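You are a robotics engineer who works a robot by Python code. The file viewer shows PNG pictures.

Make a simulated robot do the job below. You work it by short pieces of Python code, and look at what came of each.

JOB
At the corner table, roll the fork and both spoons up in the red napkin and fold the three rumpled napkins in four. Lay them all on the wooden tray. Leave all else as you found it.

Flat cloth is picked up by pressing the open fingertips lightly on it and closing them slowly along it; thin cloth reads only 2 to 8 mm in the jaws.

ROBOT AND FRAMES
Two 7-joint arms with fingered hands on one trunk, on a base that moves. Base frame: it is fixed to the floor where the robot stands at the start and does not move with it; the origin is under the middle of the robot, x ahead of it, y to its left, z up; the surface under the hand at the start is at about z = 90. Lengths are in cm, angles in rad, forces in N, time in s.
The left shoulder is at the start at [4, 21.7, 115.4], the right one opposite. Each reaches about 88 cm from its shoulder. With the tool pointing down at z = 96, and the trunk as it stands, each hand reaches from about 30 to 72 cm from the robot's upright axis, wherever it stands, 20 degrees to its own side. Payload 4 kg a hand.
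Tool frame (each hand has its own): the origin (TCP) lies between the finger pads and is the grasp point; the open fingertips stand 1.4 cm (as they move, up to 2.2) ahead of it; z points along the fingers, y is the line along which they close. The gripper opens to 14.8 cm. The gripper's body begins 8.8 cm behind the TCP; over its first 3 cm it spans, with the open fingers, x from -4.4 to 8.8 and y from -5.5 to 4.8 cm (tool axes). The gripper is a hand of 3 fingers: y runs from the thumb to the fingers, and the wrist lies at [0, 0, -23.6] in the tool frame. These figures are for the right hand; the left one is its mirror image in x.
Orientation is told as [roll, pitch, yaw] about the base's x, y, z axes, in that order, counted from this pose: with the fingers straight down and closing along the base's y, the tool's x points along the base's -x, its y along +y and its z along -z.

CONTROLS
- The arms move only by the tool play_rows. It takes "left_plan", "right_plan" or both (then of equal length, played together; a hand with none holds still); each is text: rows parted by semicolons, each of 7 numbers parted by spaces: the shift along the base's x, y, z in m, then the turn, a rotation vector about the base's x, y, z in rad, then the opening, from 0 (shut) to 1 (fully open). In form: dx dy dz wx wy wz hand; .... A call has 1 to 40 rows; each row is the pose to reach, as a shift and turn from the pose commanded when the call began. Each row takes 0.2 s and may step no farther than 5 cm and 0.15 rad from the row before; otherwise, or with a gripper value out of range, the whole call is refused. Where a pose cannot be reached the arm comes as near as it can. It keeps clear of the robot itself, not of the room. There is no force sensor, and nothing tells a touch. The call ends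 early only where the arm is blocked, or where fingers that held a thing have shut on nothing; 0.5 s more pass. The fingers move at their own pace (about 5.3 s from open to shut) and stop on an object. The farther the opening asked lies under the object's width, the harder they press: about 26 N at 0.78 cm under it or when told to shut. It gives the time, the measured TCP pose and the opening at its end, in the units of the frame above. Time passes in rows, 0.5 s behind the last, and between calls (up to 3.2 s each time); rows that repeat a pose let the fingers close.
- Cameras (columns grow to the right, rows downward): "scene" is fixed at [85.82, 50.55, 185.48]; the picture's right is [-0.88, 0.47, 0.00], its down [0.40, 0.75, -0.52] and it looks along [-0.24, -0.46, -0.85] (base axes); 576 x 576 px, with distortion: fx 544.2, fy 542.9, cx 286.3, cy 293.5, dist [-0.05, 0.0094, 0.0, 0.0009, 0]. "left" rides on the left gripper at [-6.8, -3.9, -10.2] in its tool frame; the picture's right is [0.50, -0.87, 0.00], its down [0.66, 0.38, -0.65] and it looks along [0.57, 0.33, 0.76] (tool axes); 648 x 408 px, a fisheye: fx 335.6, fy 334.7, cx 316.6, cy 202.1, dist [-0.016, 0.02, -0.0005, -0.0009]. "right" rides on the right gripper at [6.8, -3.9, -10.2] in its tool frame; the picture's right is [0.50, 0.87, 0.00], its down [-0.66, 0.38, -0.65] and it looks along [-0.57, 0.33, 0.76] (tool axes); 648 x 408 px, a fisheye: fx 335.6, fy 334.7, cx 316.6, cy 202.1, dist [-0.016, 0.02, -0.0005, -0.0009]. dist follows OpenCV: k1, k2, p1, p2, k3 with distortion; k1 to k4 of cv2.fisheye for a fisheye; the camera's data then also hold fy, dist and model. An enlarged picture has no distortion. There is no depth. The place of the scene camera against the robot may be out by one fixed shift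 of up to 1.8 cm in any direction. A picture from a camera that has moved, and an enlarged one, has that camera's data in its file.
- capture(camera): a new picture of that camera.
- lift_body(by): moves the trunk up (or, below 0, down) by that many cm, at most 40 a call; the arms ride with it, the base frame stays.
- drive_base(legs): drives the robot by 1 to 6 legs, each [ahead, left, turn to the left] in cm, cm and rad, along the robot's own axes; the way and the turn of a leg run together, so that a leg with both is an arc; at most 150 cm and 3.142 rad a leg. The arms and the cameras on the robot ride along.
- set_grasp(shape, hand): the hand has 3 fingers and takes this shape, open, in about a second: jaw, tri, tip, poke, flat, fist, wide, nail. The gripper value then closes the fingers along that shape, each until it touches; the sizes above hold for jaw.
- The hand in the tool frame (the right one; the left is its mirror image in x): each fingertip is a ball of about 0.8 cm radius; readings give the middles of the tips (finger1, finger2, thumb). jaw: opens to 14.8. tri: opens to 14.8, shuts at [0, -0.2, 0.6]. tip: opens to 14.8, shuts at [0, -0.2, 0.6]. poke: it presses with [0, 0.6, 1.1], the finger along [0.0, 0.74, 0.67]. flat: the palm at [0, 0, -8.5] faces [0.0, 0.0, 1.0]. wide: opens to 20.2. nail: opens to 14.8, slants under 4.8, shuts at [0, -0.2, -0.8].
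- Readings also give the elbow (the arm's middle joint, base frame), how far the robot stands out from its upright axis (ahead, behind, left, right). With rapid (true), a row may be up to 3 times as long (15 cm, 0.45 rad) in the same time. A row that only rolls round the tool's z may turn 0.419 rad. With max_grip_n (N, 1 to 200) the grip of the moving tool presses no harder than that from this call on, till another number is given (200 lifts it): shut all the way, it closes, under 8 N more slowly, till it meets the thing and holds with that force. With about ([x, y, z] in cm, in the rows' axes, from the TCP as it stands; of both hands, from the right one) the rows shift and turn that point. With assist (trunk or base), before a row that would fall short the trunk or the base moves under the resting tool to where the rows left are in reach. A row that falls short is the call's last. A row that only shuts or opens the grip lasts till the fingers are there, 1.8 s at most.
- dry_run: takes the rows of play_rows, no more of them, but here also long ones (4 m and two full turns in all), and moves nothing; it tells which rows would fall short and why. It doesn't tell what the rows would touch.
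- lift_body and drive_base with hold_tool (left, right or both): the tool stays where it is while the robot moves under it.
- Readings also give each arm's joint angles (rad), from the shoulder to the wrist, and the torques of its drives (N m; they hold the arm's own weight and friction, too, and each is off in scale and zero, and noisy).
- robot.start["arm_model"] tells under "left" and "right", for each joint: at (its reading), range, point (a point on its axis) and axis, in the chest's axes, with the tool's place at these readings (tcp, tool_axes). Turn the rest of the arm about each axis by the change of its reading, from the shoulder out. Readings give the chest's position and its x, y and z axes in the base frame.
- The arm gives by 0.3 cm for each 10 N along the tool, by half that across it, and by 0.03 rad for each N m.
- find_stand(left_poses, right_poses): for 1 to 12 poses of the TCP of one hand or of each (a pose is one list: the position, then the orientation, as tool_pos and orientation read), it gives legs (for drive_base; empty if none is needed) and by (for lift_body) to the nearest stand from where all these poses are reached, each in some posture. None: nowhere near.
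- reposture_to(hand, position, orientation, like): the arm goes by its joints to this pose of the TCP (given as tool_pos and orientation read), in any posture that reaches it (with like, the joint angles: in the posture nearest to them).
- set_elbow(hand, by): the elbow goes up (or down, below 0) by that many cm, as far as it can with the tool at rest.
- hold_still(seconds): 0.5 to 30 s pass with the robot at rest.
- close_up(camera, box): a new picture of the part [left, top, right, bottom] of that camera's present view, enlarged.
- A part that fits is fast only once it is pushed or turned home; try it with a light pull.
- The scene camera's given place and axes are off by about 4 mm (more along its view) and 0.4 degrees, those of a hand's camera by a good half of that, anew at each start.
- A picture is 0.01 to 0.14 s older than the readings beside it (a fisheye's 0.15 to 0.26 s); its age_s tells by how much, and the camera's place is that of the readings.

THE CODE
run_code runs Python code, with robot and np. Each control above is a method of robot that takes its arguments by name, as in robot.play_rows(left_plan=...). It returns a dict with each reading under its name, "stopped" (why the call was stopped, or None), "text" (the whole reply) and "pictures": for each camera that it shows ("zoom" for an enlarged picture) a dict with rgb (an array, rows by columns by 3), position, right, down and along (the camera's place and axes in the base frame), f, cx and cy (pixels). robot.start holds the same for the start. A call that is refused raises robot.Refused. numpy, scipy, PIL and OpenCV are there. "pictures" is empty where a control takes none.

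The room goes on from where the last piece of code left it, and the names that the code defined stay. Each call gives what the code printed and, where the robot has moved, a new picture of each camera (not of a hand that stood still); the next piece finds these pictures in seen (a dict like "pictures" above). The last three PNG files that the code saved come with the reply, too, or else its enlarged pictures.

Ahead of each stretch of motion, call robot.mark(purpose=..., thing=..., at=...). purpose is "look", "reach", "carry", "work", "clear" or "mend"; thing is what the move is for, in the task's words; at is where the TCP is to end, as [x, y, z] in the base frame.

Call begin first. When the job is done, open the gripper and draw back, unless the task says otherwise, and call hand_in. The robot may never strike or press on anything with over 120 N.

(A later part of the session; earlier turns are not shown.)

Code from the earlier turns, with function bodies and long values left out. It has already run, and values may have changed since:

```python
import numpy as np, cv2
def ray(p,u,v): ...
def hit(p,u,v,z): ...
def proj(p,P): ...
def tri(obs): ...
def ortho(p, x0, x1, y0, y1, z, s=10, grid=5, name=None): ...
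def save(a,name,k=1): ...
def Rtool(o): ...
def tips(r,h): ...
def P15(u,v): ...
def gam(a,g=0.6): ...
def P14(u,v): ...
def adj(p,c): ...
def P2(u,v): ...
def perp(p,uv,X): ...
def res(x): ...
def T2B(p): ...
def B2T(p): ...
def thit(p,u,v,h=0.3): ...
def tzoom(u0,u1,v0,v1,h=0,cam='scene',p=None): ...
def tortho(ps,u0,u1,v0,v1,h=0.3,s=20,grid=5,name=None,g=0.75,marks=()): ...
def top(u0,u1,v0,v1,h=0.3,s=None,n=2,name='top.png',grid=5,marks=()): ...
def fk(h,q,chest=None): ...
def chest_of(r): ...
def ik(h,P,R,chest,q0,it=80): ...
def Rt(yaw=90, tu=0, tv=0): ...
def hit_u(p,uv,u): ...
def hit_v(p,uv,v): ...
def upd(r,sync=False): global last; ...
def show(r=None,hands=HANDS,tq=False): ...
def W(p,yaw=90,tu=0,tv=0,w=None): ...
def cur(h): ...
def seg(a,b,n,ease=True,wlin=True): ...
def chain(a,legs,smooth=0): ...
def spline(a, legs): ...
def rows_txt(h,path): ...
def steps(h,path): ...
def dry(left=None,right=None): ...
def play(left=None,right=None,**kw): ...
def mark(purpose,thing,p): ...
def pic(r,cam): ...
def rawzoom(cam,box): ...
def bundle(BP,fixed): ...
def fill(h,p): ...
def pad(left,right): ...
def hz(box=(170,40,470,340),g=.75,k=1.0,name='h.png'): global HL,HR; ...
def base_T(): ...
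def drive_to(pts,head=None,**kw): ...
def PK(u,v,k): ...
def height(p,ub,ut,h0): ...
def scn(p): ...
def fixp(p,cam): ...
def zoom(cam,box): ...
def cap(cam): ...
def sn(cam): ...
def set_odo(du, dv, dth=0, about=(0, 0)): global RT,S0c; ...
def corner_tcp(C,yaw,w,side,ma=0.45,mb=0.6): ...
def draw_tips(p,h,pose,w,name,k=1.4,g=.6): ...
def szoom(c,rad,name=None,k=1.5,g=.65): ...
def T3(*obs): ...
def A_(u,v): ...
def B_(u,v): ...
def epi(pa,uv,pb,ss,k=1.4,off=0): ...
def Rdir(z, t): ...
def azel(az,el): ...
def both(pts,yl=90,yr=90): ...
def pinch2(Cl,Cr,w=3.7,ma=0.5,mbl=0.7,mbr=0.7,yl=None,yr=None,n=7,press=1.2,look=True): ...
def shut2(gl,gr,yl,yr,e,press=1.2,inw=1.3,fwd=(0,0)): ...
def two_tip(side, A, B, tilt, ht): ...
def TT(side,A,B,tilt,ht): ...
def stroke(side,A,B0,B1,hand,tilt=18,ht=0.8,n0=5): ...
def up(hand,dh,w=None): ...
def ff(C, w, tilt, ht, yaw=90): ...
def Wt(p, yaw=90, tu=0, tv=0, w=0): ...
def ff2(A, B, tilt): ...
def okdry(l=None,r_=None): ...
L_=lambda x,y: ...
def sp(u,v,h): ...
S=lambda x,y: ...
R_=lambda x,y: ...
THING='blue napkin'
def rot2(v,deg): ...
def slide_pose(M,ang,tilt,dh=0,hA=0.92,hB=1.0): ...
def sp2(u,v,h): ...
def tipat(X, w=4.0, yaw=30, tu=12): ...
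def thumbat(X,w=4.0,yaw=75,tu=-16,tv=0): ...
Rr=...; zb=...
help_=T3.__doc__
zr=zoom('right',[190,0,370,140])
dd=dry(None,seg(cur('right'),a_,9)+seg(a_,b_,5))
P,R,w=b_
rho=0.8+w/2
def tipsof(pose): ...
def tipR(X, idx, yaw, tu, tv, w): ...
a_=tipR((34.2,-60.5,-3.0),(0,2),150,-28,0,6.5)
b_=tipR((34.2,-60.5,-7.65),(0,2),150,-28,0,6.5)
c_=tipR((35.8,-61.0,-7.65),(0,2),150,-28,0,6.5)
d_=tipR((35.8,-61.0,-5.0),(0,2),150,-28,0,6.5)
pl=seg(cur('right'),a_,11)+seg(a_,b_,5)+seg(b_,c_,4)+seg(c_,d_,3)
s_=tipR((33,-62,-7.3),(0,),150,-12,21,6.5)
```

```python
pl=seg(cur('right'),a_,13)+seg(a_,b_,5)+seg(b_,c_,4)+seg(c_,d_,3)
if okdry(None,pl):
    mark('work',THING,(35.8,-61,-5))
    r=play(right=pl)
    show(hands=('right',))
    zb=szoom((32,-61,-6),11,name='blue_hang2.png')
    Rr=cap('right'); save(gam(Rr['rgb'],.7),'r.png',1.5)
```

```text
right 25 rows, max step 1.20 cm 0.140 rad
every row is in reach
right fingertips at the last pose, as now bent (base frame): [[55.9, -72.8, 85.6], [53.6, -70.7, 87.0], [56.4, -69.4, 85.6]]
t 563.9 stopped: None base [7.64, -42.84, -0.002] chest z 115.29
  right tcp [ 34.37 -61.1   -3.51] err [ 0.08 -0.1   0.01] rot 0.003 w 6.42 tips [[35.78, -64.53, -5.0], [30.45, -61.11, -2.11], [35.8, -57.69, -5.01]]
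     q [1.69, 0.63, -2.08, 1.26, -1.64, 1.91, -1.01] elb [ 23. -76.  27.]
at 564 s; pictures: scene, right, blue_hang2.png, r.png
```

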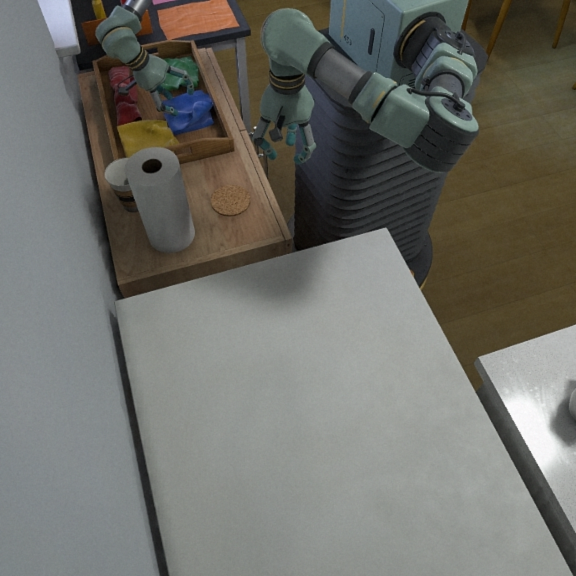

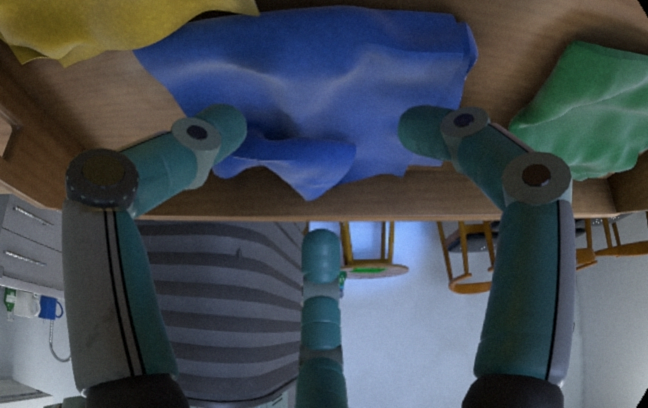

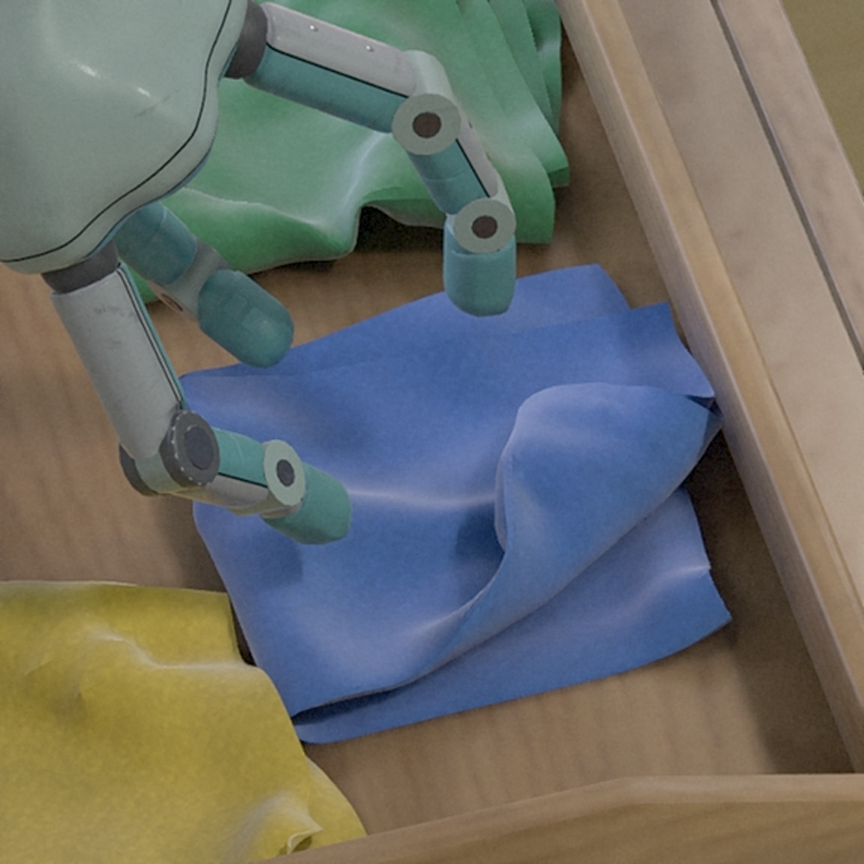

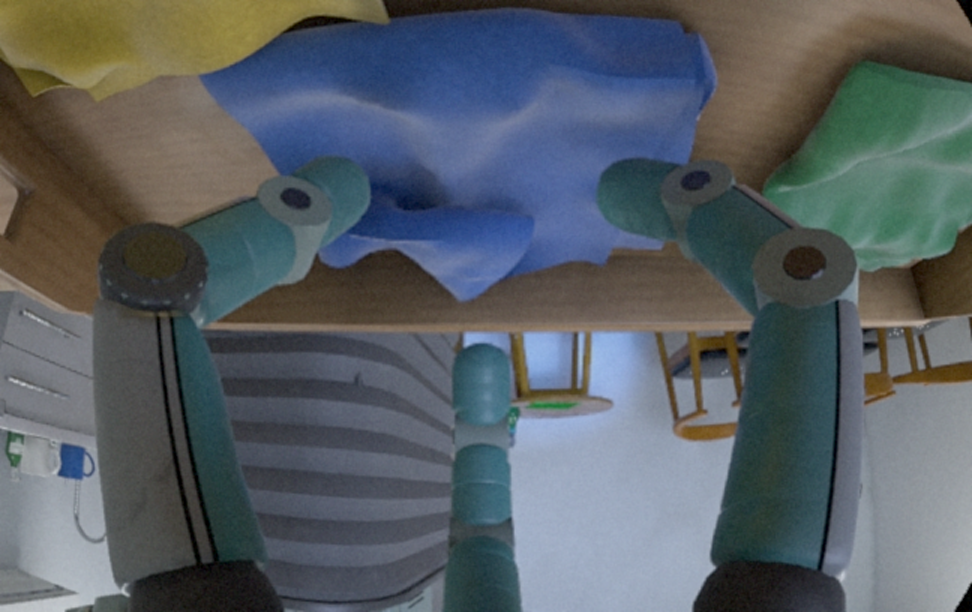

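```python
S=lambda X: tipR(X,(0,),150,-16,20,6.5)
print(np.round(tipsof(S((27.2,-54.2,-7.3))),2))
pl=spline(cur('right'),[(S((34.0,-61.5,-6.0)),5),(S((32.6,-60.2,-7.25)),3),(S((30.3,-58.0,-7.3)),4),(S((28.3,-55.7,-7.3)),4),(S((27.2,-54.3,-7.3)),3),(S((27.0,-54.1,-4.0)),3)])
if okdry(None,pl):
    mark('work',THING,tuple(np.round(B2T(pl[-1][0]),1)))
    r=play(right=pl)
    show(hands=('right',))
    zb=szoom((32,-59,-6),11,name='blue_hang2.png')
    Rr=cap('right'); save(gam(Rr['rgb'],.7),'r.png',1.5)
```

```text
[[ 27.2  -54.2   -7.3 ]
 [ 21.53 -51.19  -4.48]
 [ 27.54 -47.61  -4.93]]
right 22 rows, max step 1.59 cm 0.081 rad
every row is in reach
right fingertips at the last pose, as now bent (base frame): [[49.5, -63.0, 86.1], [44.4, -59.1, 88.9], [50.8, -56.6, 88.5]]
t 568.9 stopped: None base [7.64, -42.84, -0.002] chest z 115.35
  right tcp [ 25.43 -51.18  -1.68] err [ 0.05 -0.08  0.05] rot 0.006 w 6.42 tips [[26.97, -54.09, -3.95], [21.3, -51.2, -1.12], [27.29, -47.65, -1.66]]
     q [1.6, 0.88, -1.8, 1.93, -1.6, 1.38, -0.35] elb [ 19. -84.  26.]
at 569 s; pictures: scene, right, blue_hang2.png, r.png
```

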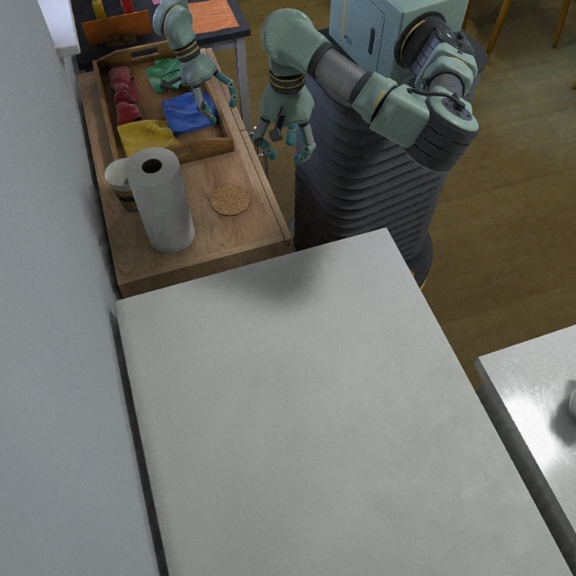

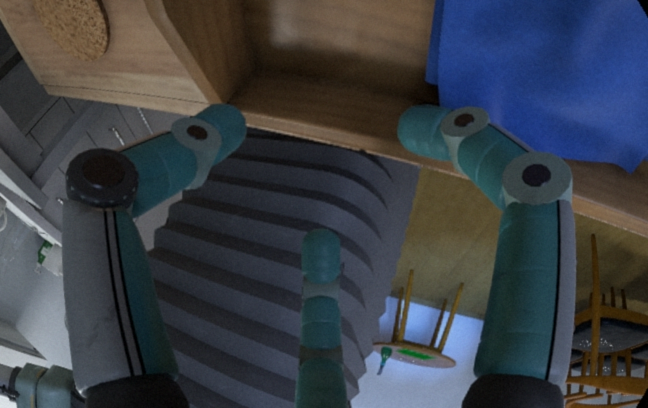

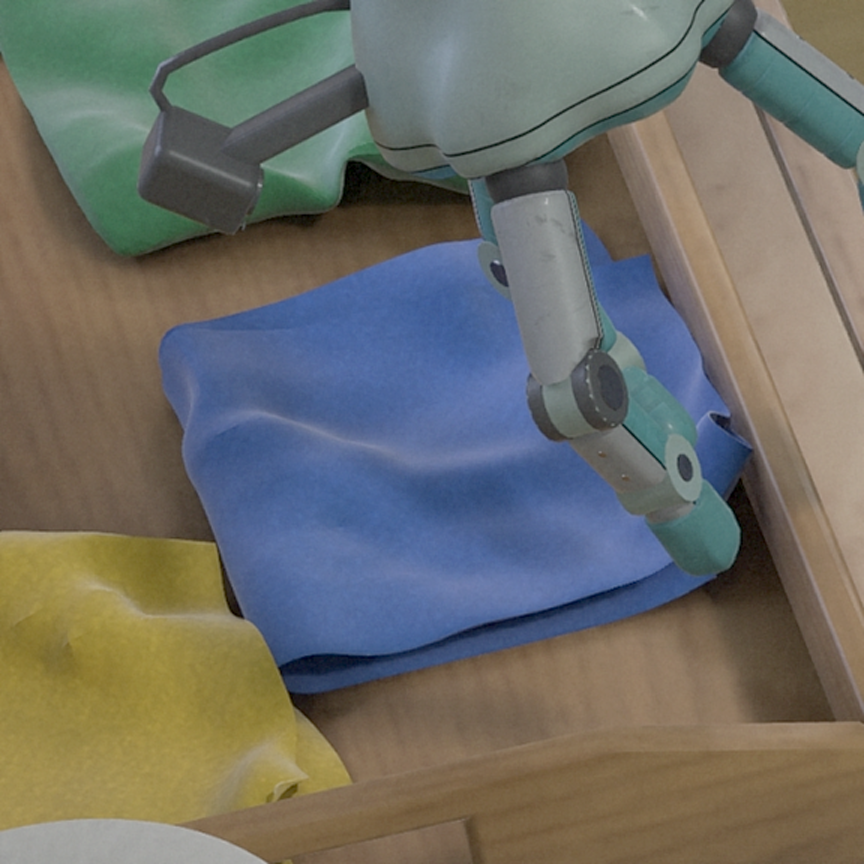

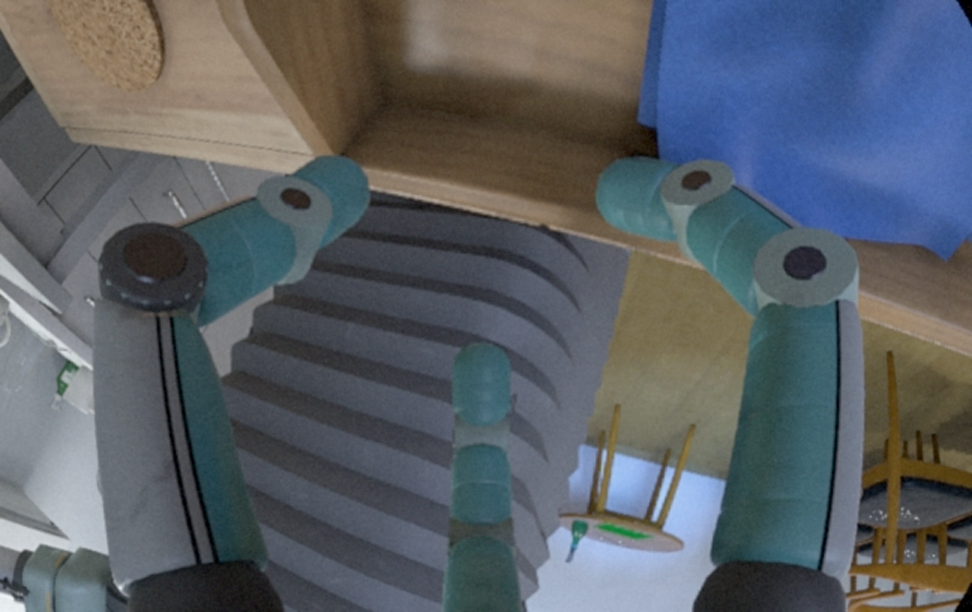

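```python
pl=spline(cur('right'),[(W((24,-54,4),140,-8,10,6.5),4),(W((21,-60,11),120,0,0,6.5),6)])
if okdry(None,pl):
    mark('clear',THING,(21,-60,11))
    r=play(right=pl)
    show(hands=('right',))
    zb=szoom((38,-66,-6),22,name='tray_now.png',k=1.8)
    top(20,56,-92,-44,-8.0,n=3,grid=2,name='tray_top.png')
    Rr=cap('right'); save(gam(Rr['rgb'],.7),'r.png',1.5)
```

```text
right 10 rows, max step 1.67 cm 0.071 rad
every row is in reach
right fingertips at the last pose, as now bent (base frame): [[42.0, -71.9, 100.5], [39.5, -65.3, 100.5], [46.3, -66.5, 100.5]]
t 571.5 stopped: None base [7.64, -42.84, -0.002] chest z 115.14
  right tcp [ 21.01 -60.1   11.04] err [ 0.01 -0.1   0.04] rot 0.005 w 6.42 tips [[21.0, -64.04, 10.37], [17.43, -58.06, 10.44], [24.41, -58.11, 10.39]]
     q [2.1, 1.0, -1.86, 2.31, -1.82, 1.82, 0.32] elb [ 14. -87.  36.]
at 571 s; pictures: scene, right, tray_now.png, tray_top.png, r.png
```

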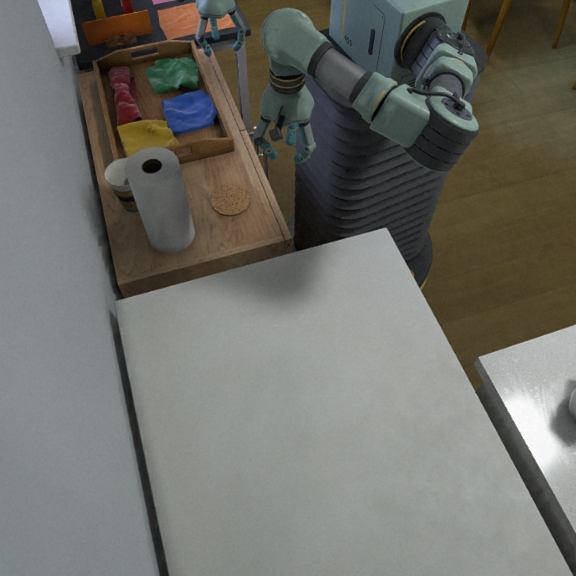

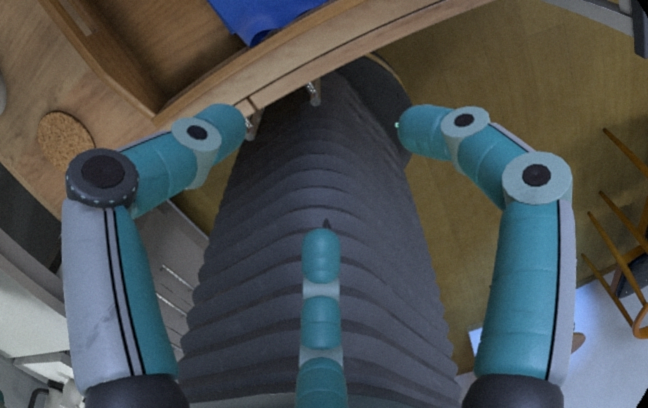

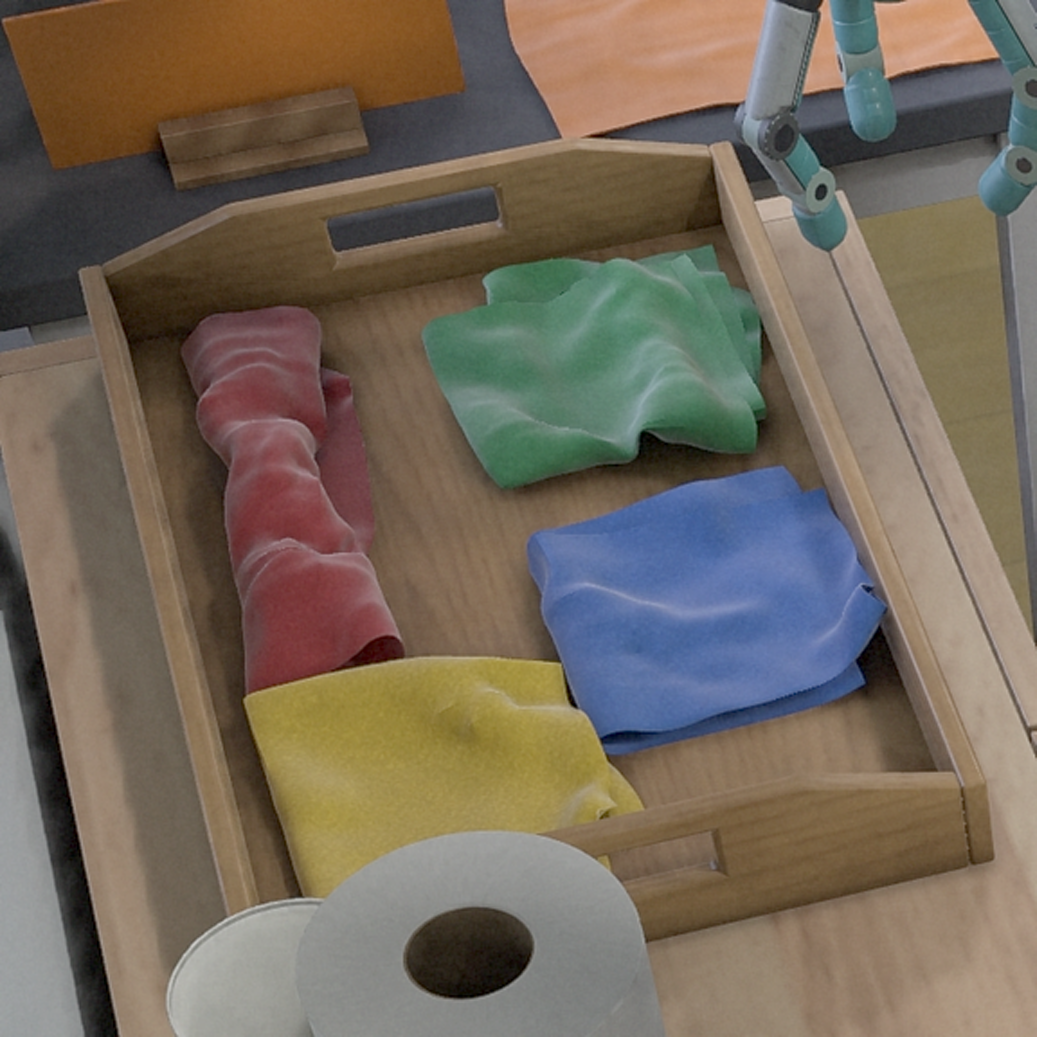

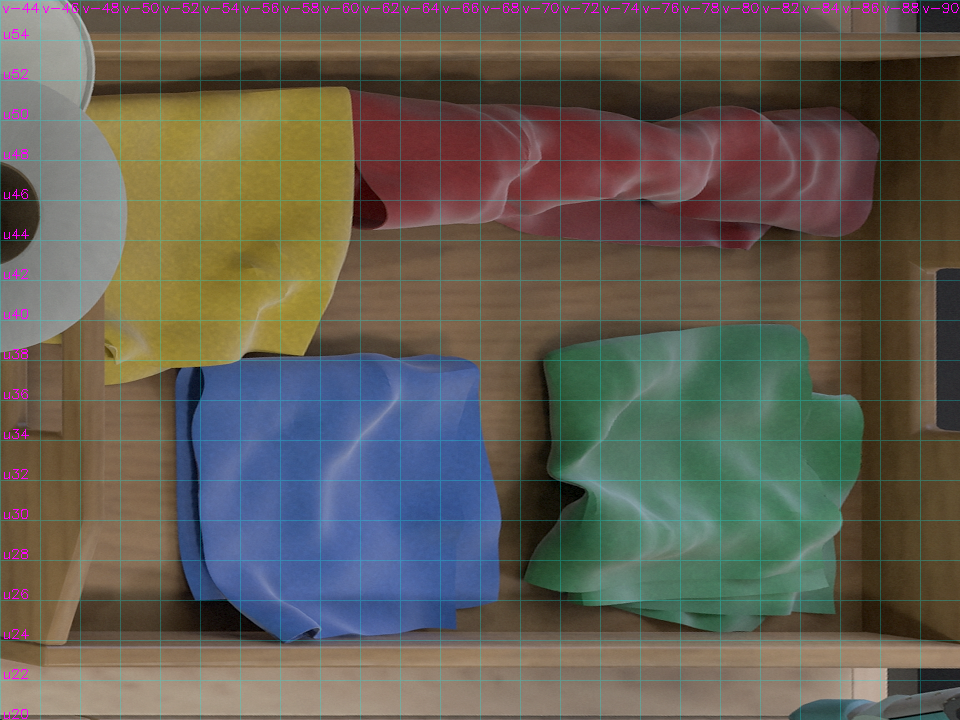

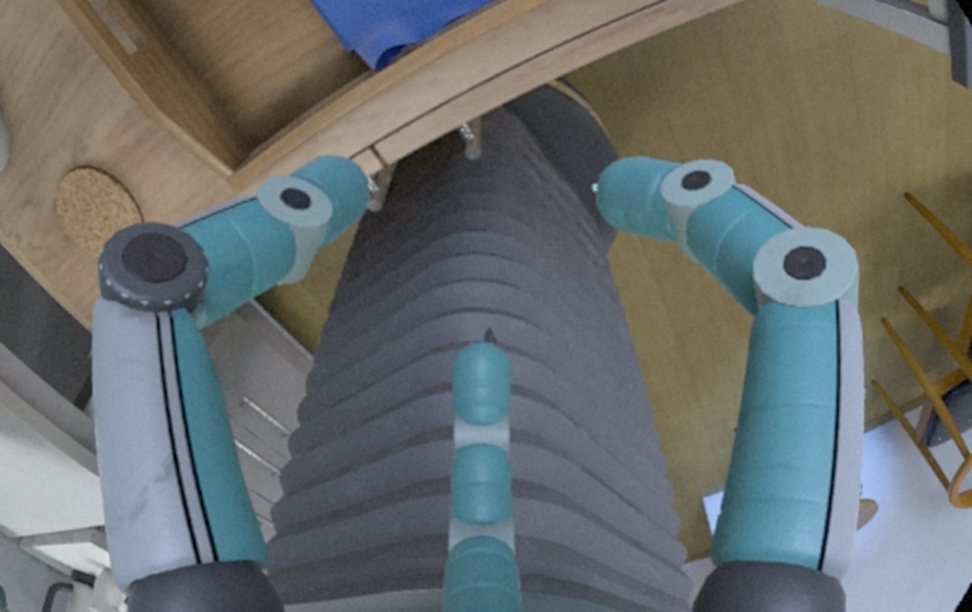

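```python
zb=szoom((28,-58,-7),7,name='sz.png',g=.6)
zg=szoom((32,-76,-7),10,name='sg.png',g=.6)
zr=zoom('right',[190,0,330,80]); save(gam(zr['rgb'],.6),'rz.png',1.4)
print(T3((zb,*PK(0,0,1.5)),(zr,*PK(0,0,1.4))) if False else '')
```

```text
at 571 s; pictures: sz.png, sg.png, rz.png
```

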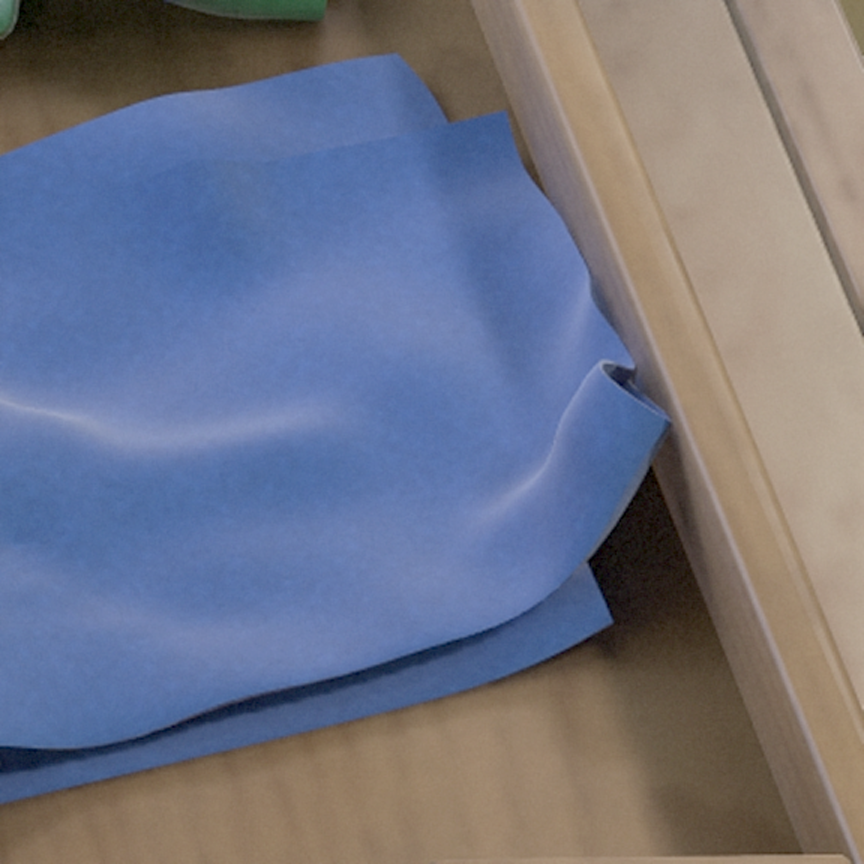

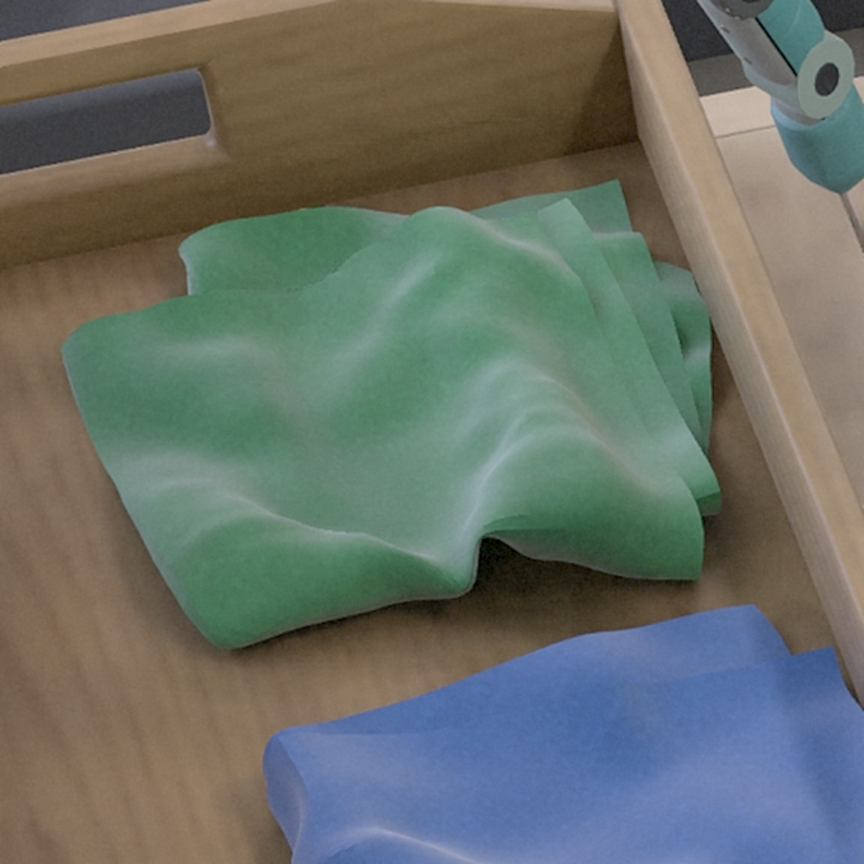

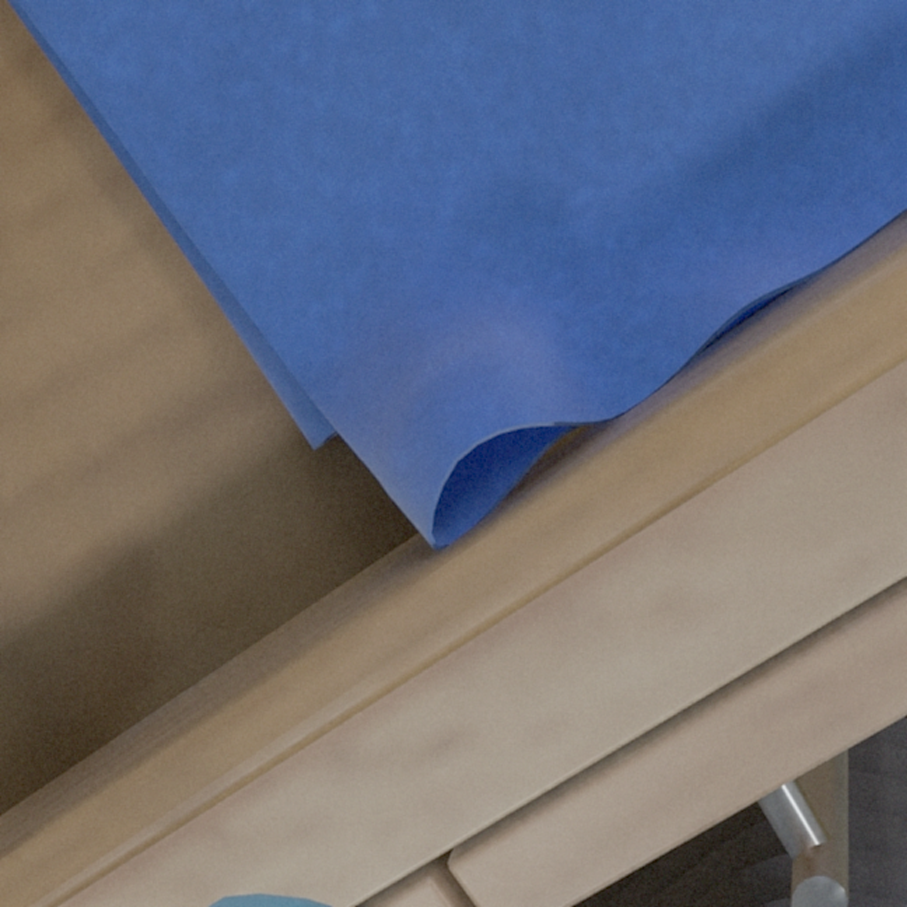

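```python
F=lambda X: tipR(X,(0,2),150,-24,0,6.5)
G_=lambda X,w: tipR(X,(1,2),120,0,-14,w)
print(np.round(tipsof(F((32.2,-58.6,-7.7))),2)); print(np.round(tipsof(G_((31.7,-72.6,-7.6),5.8)),2))
a_=F((32.0,-58.6,-4)); b_=F((32.0,-58.6,-7.72)); c_=F((33.9,-59.1,-7.72)); d_=F((33.9,-59.3,-5))
pl=seg(cur('right'),a_,8)+seg(a_,b_,4)+seg(b_,c_,5)+spline(c_,[(d_,3),(G_((32.5,-67,-1.5),5.8),4),(G_((31.7,-72.6,-2.0),5.8),4)])
if okdry(None,pl):
    mark('work','blue napkin',tuple(np.round(B2T(c_[0]),1)))
    r=play(right=pl)
    show(hands=('right',))
    zb=szoom((32,-66,-6),15,name='sz.png')
    Rr=cap('right'); save(gam(Rr['rgb'],.7),'r.png',1.5)
```

```text
[[ 32.2  -62.11  -7.7 ]
 [ 26.65 -58.6   -5.23]
 [ 32.2  -55.09  -7.7 ]]
[[ 31.7  -77.99  -6.26]
 [ 28.5  -72.6   -7.6 ]
 [ 34.9  -72.6   -7.6 ]]
right 28 rows, max step 3.17 cm 0.187 rad
every row is in reach
right fingertips at the last pose, as now bent (base frame): [[50.3, -87.7, 89.5], [47.7, -81.3, 88.1], [54.6, -82.4, 88.1]]
Traceback (most recent call last):
  File "code217", line 8, in <module>
    r=play(right=pl)
AssertionError: ('right', (np.float64(3.1745833258476557), np.float64(0.1865285085102516)))
at 571 s; pictures: scene
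```

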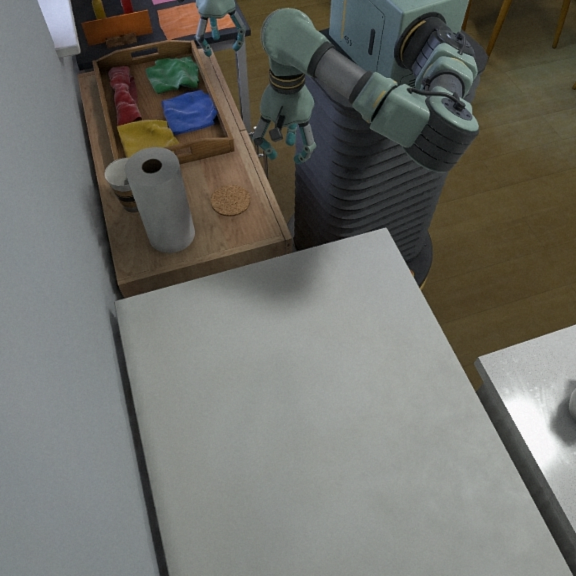

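```python
pl=seg(cur('right'),a_,8)+seg(a_,b_,4)+seg(b_,c_,5)+seg(c_,d_,3)+spline(d_,[(tipR((33.5,-65,-2.2),(0,2),135,-12,-7,6.1),4),(G_((31.7,-72.6,-2.0),5.8),5)])
if okdry(None,pl):
    mark('work','blue napkin',tuple(np.round(B2T(c_[0]),1)))
    r=play(right=pl)
    show(hands=('right',))
    zb=szoom((32,-66,-6),15,name='sz.png')
    Rr=cap('right'); save(gam(Rr['rgb'],.7),'r.png',1.5)
```

```text
right 29 rows, max step 2.66 cm 0.107 rad
every row is in reach
right fingertips at the last pose, as now bent (base frame): [[50.3, -87.7, 89.5], [47.7, -81.3, 88.1], [54.6, -82.4, 88.1]]
t 577.8 stopped: None base [7.64, -42.84, -0.002] chest z 115.19
  right tcp [ 31.77 -74.39  -0.94] err [ 0.07 -0.14  0.03] rot 0.003 w 5.79 tips [[31.74, -78.14, -0.63], [28.53, -72.74, -1.91], [35.0, -72.7, -1.92]]
     q [1.95, 1.05, -2.2, 1.92, -2.16, 1.72, -0.06] elb [ 14. -89.  31.]
at 578 s; pictures: scene, right, sz.png, r.png
```

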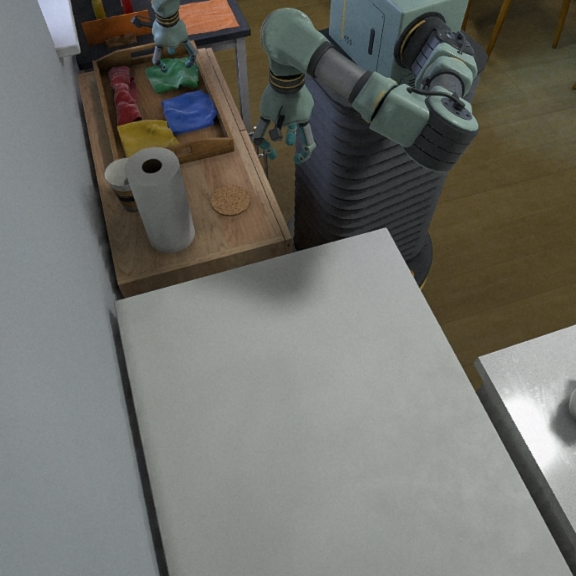

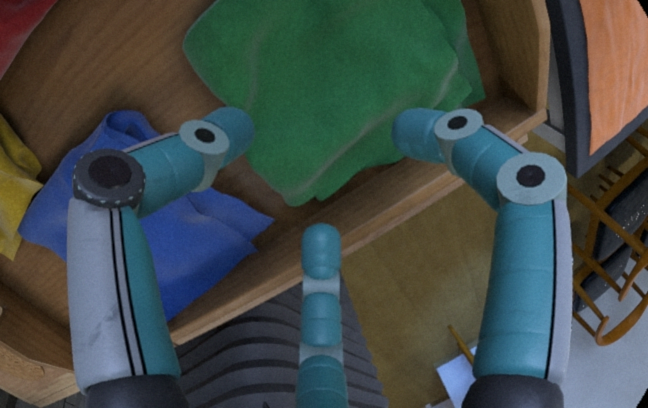

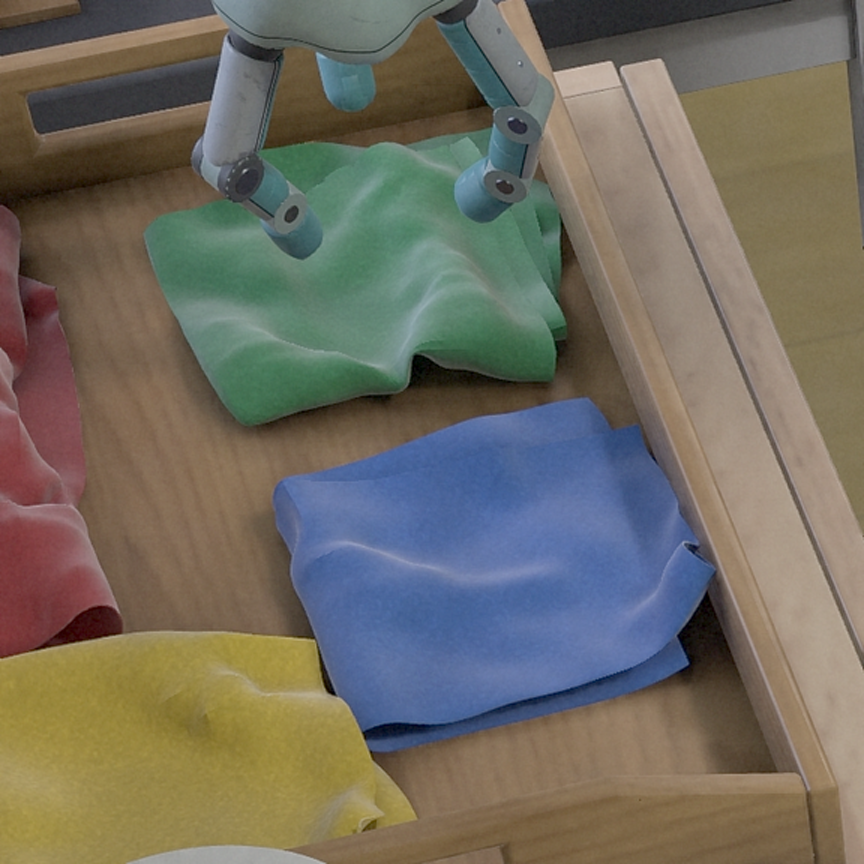

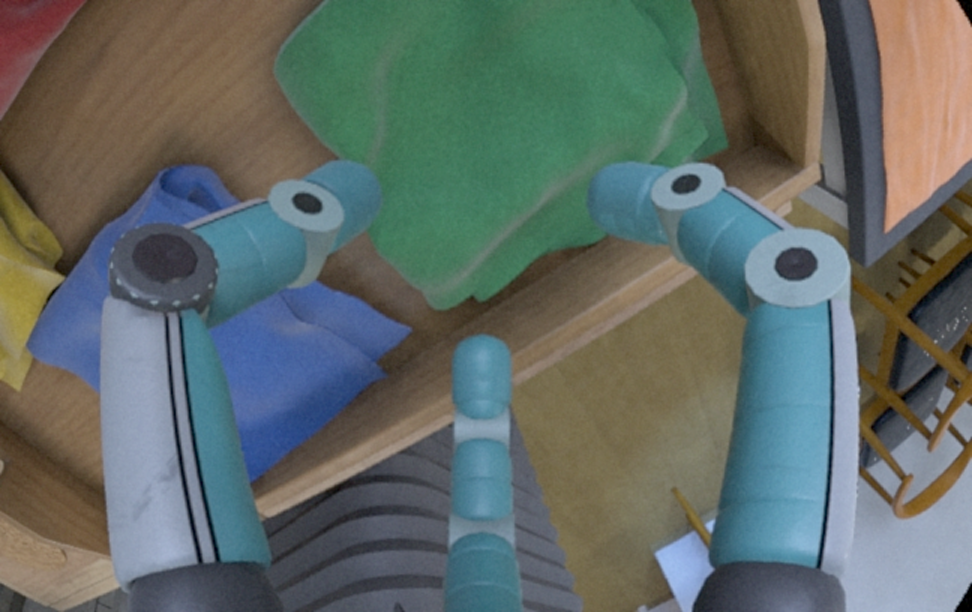

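```python
a_=G_((31.0,-72.4,-5.5),5.8); b_=G_((31.0,-72.4,-7.9),5.8); c_=G_((32.0,-72.4,-7.9),8.6); d_=G_((32.0,-72.2,-3.0),8.6)
pl=seg(cur('right'),a_,3)+seg(a_,b_,3)+seg(b_,c_,7)+[c_]+seg(c_,d_,4)
if okdry(None,pl):
    mark('work','green napkin',tuple(np.round(B2T(c_[0]),1)))
    r=play(right=pl)
    show(hands=('right',))
    zb=szoom((32,-72,-6),13,name='sz.png')
    Rr=cap('right'); save(gam(Rr['rgb'],.7),'r.png',1.5)
```

```text
right 18 rows, max step 1.51 cm 0.000 rad
every row is in reach
right fingertips at the last pose, as now bent (base frame): [[50.5, -87.7, 88.6], [48.2, -81.9, 87.3], [54.6, -82.9, 87.3]]
t 582.0 stopped: None base [7.64, -42.84, -0.002] chest z 115.19
  right tcp [ 32.03 -74.67  -1.79] err [ 0.03 -0.14  0.01] rot 0.003 w 8.55 tips [[32.12, -79.77, -1.07], [27.57, -72.41, -2.96], [36.38, -72.42, -2.94]]
     q [1.94, 1.04, -2.21, 1.91, -2.15, 1.69, -0.05] elb [ 14. -89.  31.]
at 582 s; pictures: scene, right, sz.png, r.png
```

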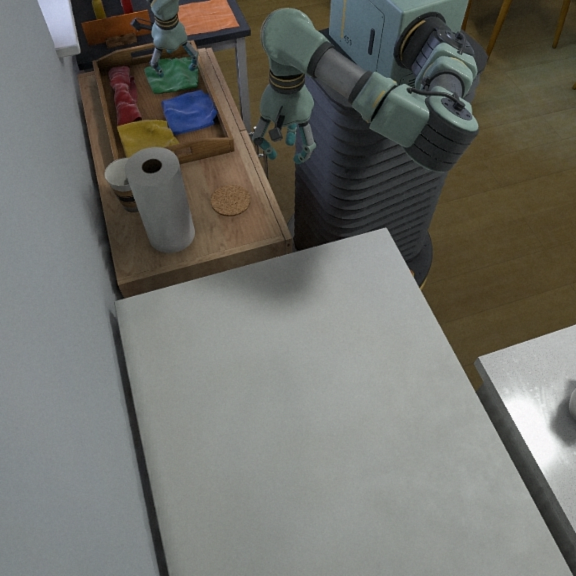

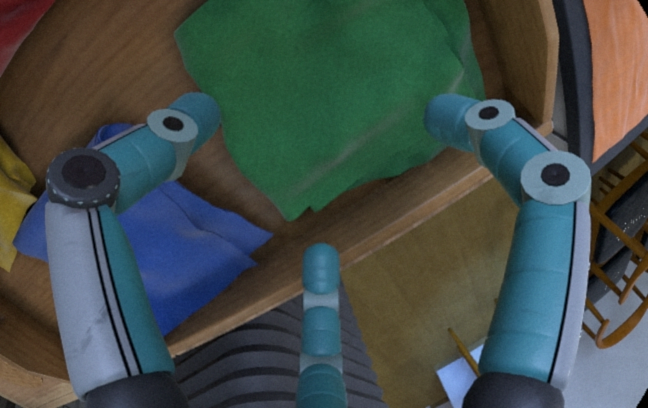

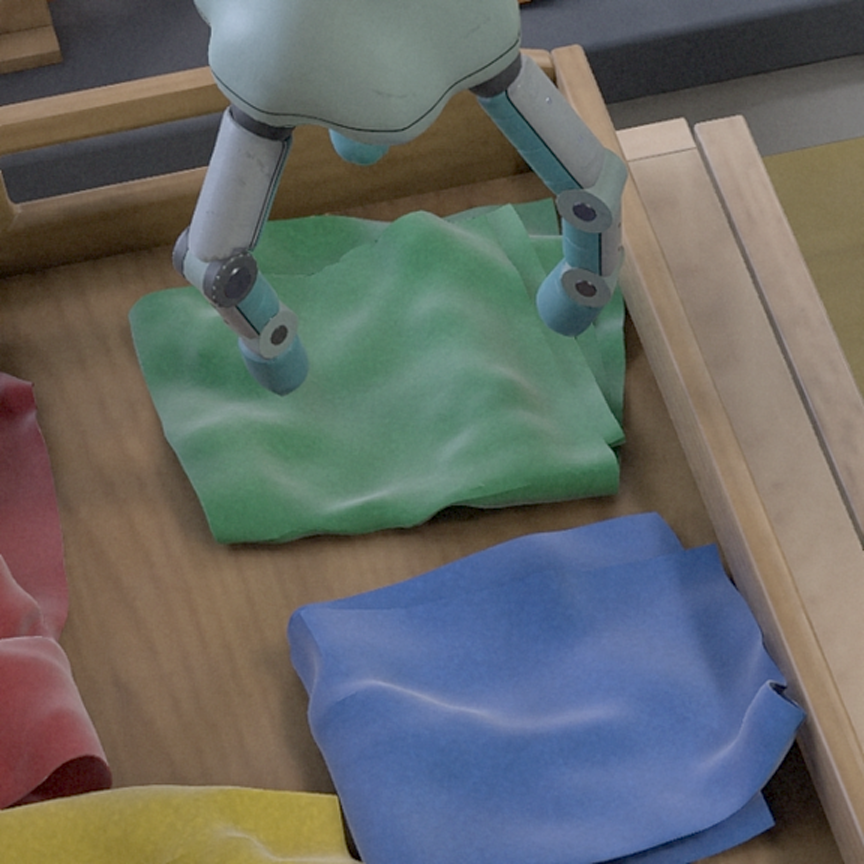

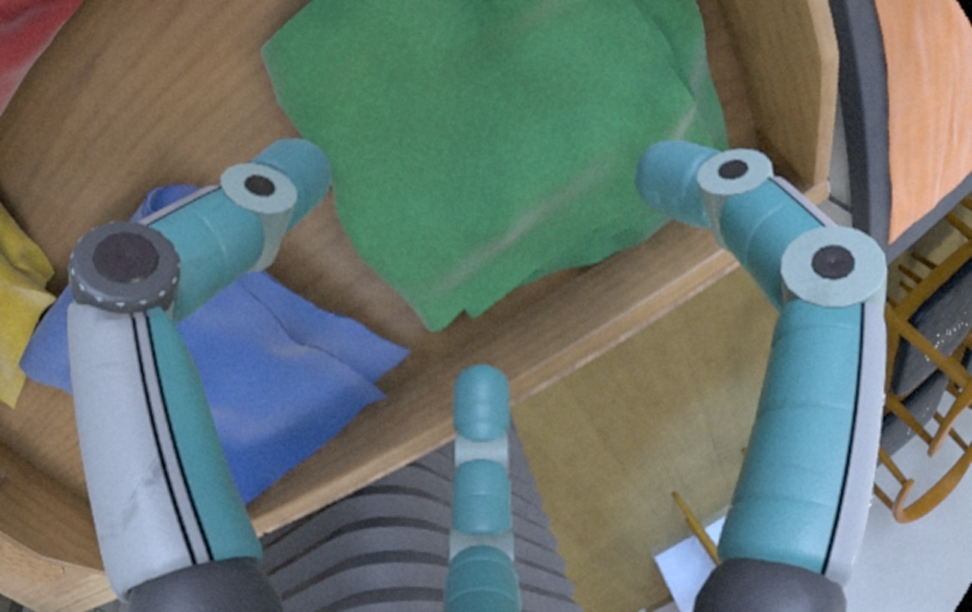

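```python
a_=F((31.6,-58.6,-4.5)); b_=F((31.6,-58.6,-8.0)); c_=F((33.5,-59.0,-8.0)); d_=F((33.5,-59.0,-4.5))
pl=spline(cur('right'),[(tipR((32.5,-66,-2.2),(0,2),135,-12,-7,7.2),5),(a_,5)])+seg(a_,b_,4)+seg(b_,c_,5)+seg(c_,d_,3)
if okdry(None,pl):
    mark('work','blue napkin',tuple(np.round(B2T(c_[0]),1)))
    r=play(right=pl)
    show(hands=('right',))
    zb=szoom((32,-60,-6),12,name='sz.png')
    Rr=cap('right'); save(gam(Rr['rgb'],.7),'r.png',1.5)
```

```text
right 22 rows, max step 2.09 cm 0.075 rad
every row is in reach
right fingertips at the last pose, as now bent (base frame): [[54.9, -73.3, 85.4], [48.7, -67.9, 88.5], [56.3, -64.6, 85.4]]
t 586.9 stopped: None base [7.64, -42.84, -0.002] chest z 115.19
  right tcp [ 31.94 -59.03  -3.12] err [ 0.05 -0.03  0.01] rot 0.004 w 6.54 tips [[33.52, -62.46, -4.33], [28.05, -58.98, -2.03], [33.51, -55.58, -4.53]]
     q [1.72, 0.68, -2.05, 1.48, -1.64, 1.78, -0.78] elb [ 23. -78.  28.]
at 587 s; pictures: scene, right, sz.png, r.png
```

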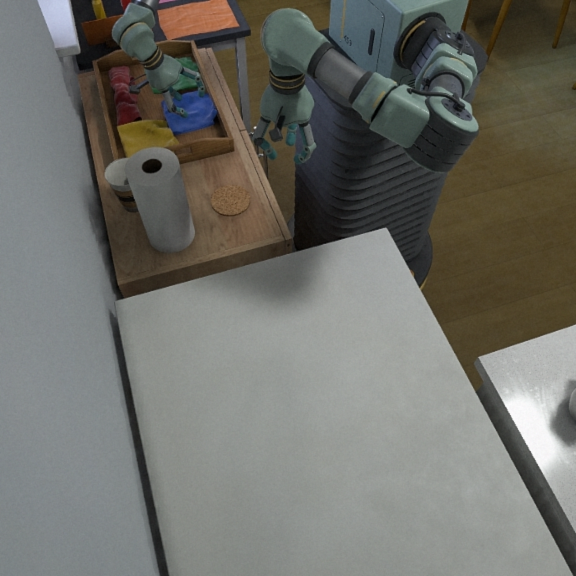

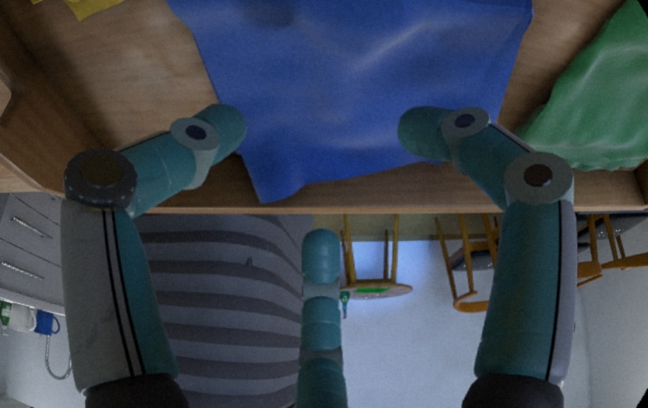

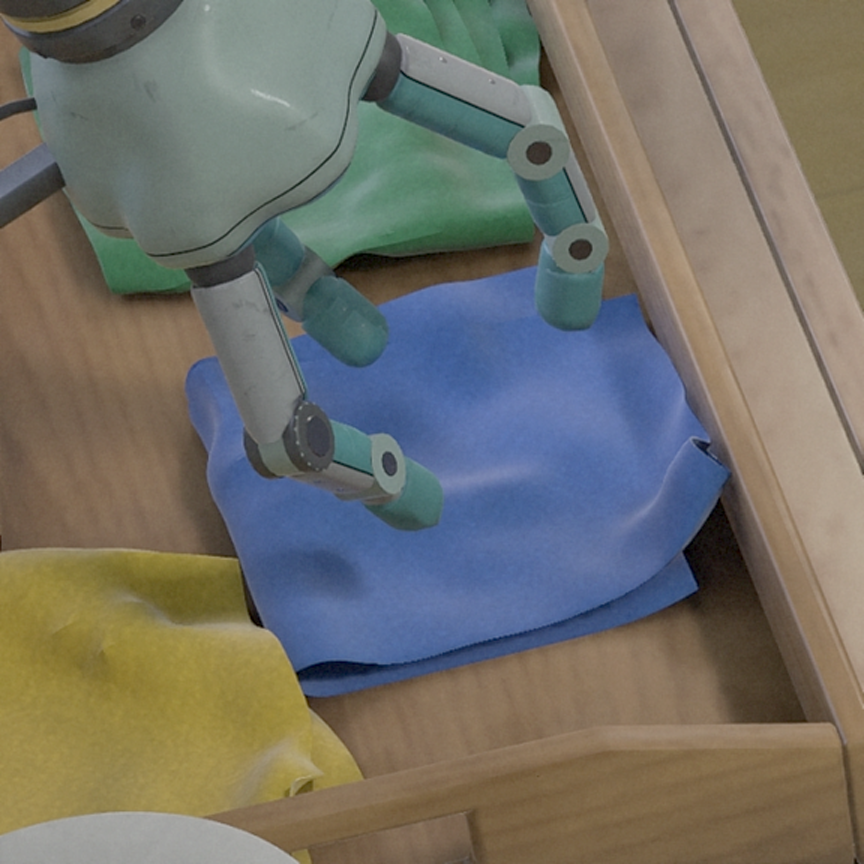

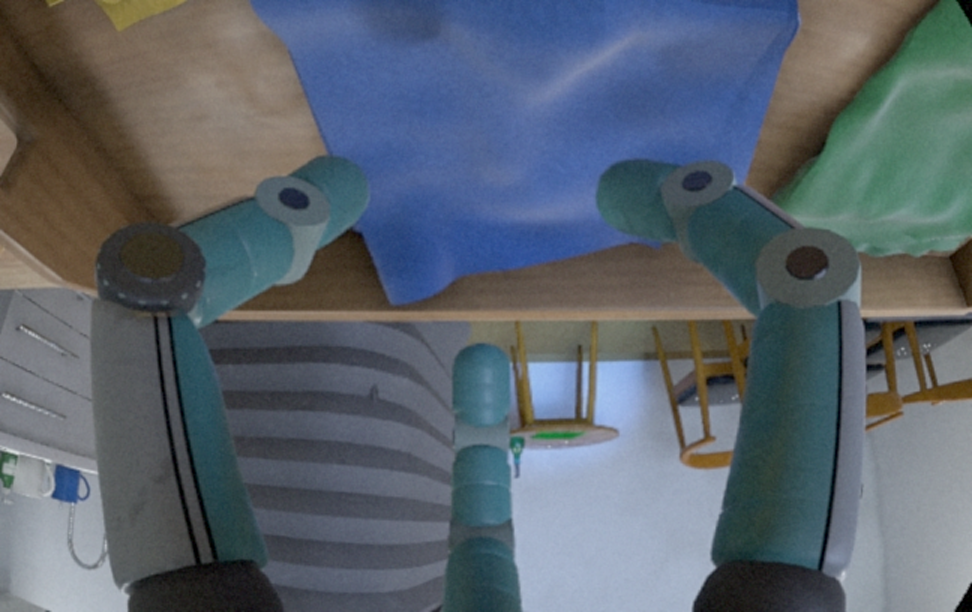

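```python
a_=F((30.8,-58.4,-6.0)); b_=F((30.8,-58.4,-8.35))
pl=seg(cur('right'),a_,3)+seg(a_,b_,4)
if okdry(None,pl):
    mark('work','blue napkin',tuple(np.round(B2T(b_[0]),1)))
    r=play(right=pl)
    show(hands=('right',),tq=True)
    zb=szoom((30,-59,-7),9,name='sz.png')
    Rr=cap('right'); save(gam(Rr['rgb'],.7),'r.png',1.5)
```

```text
right 7 rows, max step 1.33 cm 0.000 rad
every row is in reach
right fingertips at the last pose, as now bent (base frame): [[51.9, -71.2, 81.9], [47.1, -67.0, 84.2], [53.1, -64.4, 81.7]]
t 588.6 stopped: None base [7.64, -42.84, -0.002] chest z 115.19
  right tcp [ 29.25 -58.43  -6.76] err [ 0.06 -0.03  0.22] rot 0.005 w 6.54 tips [[30.83, -61.85, -7.97], [25.36, -58.38, -5.67], [30.84, -55.03, -8.19]]
     q [1.65, 0.71, -2.03, 1.58, -1.67, 1.68, -0.66] elb [ 22. -78.  26.] ('tq', [11.42, -0.22, 7.23, -0.82, -0.27, -0.17, -0.05])
at 589 s; pictures: scene, right, sz.png, r.png
```

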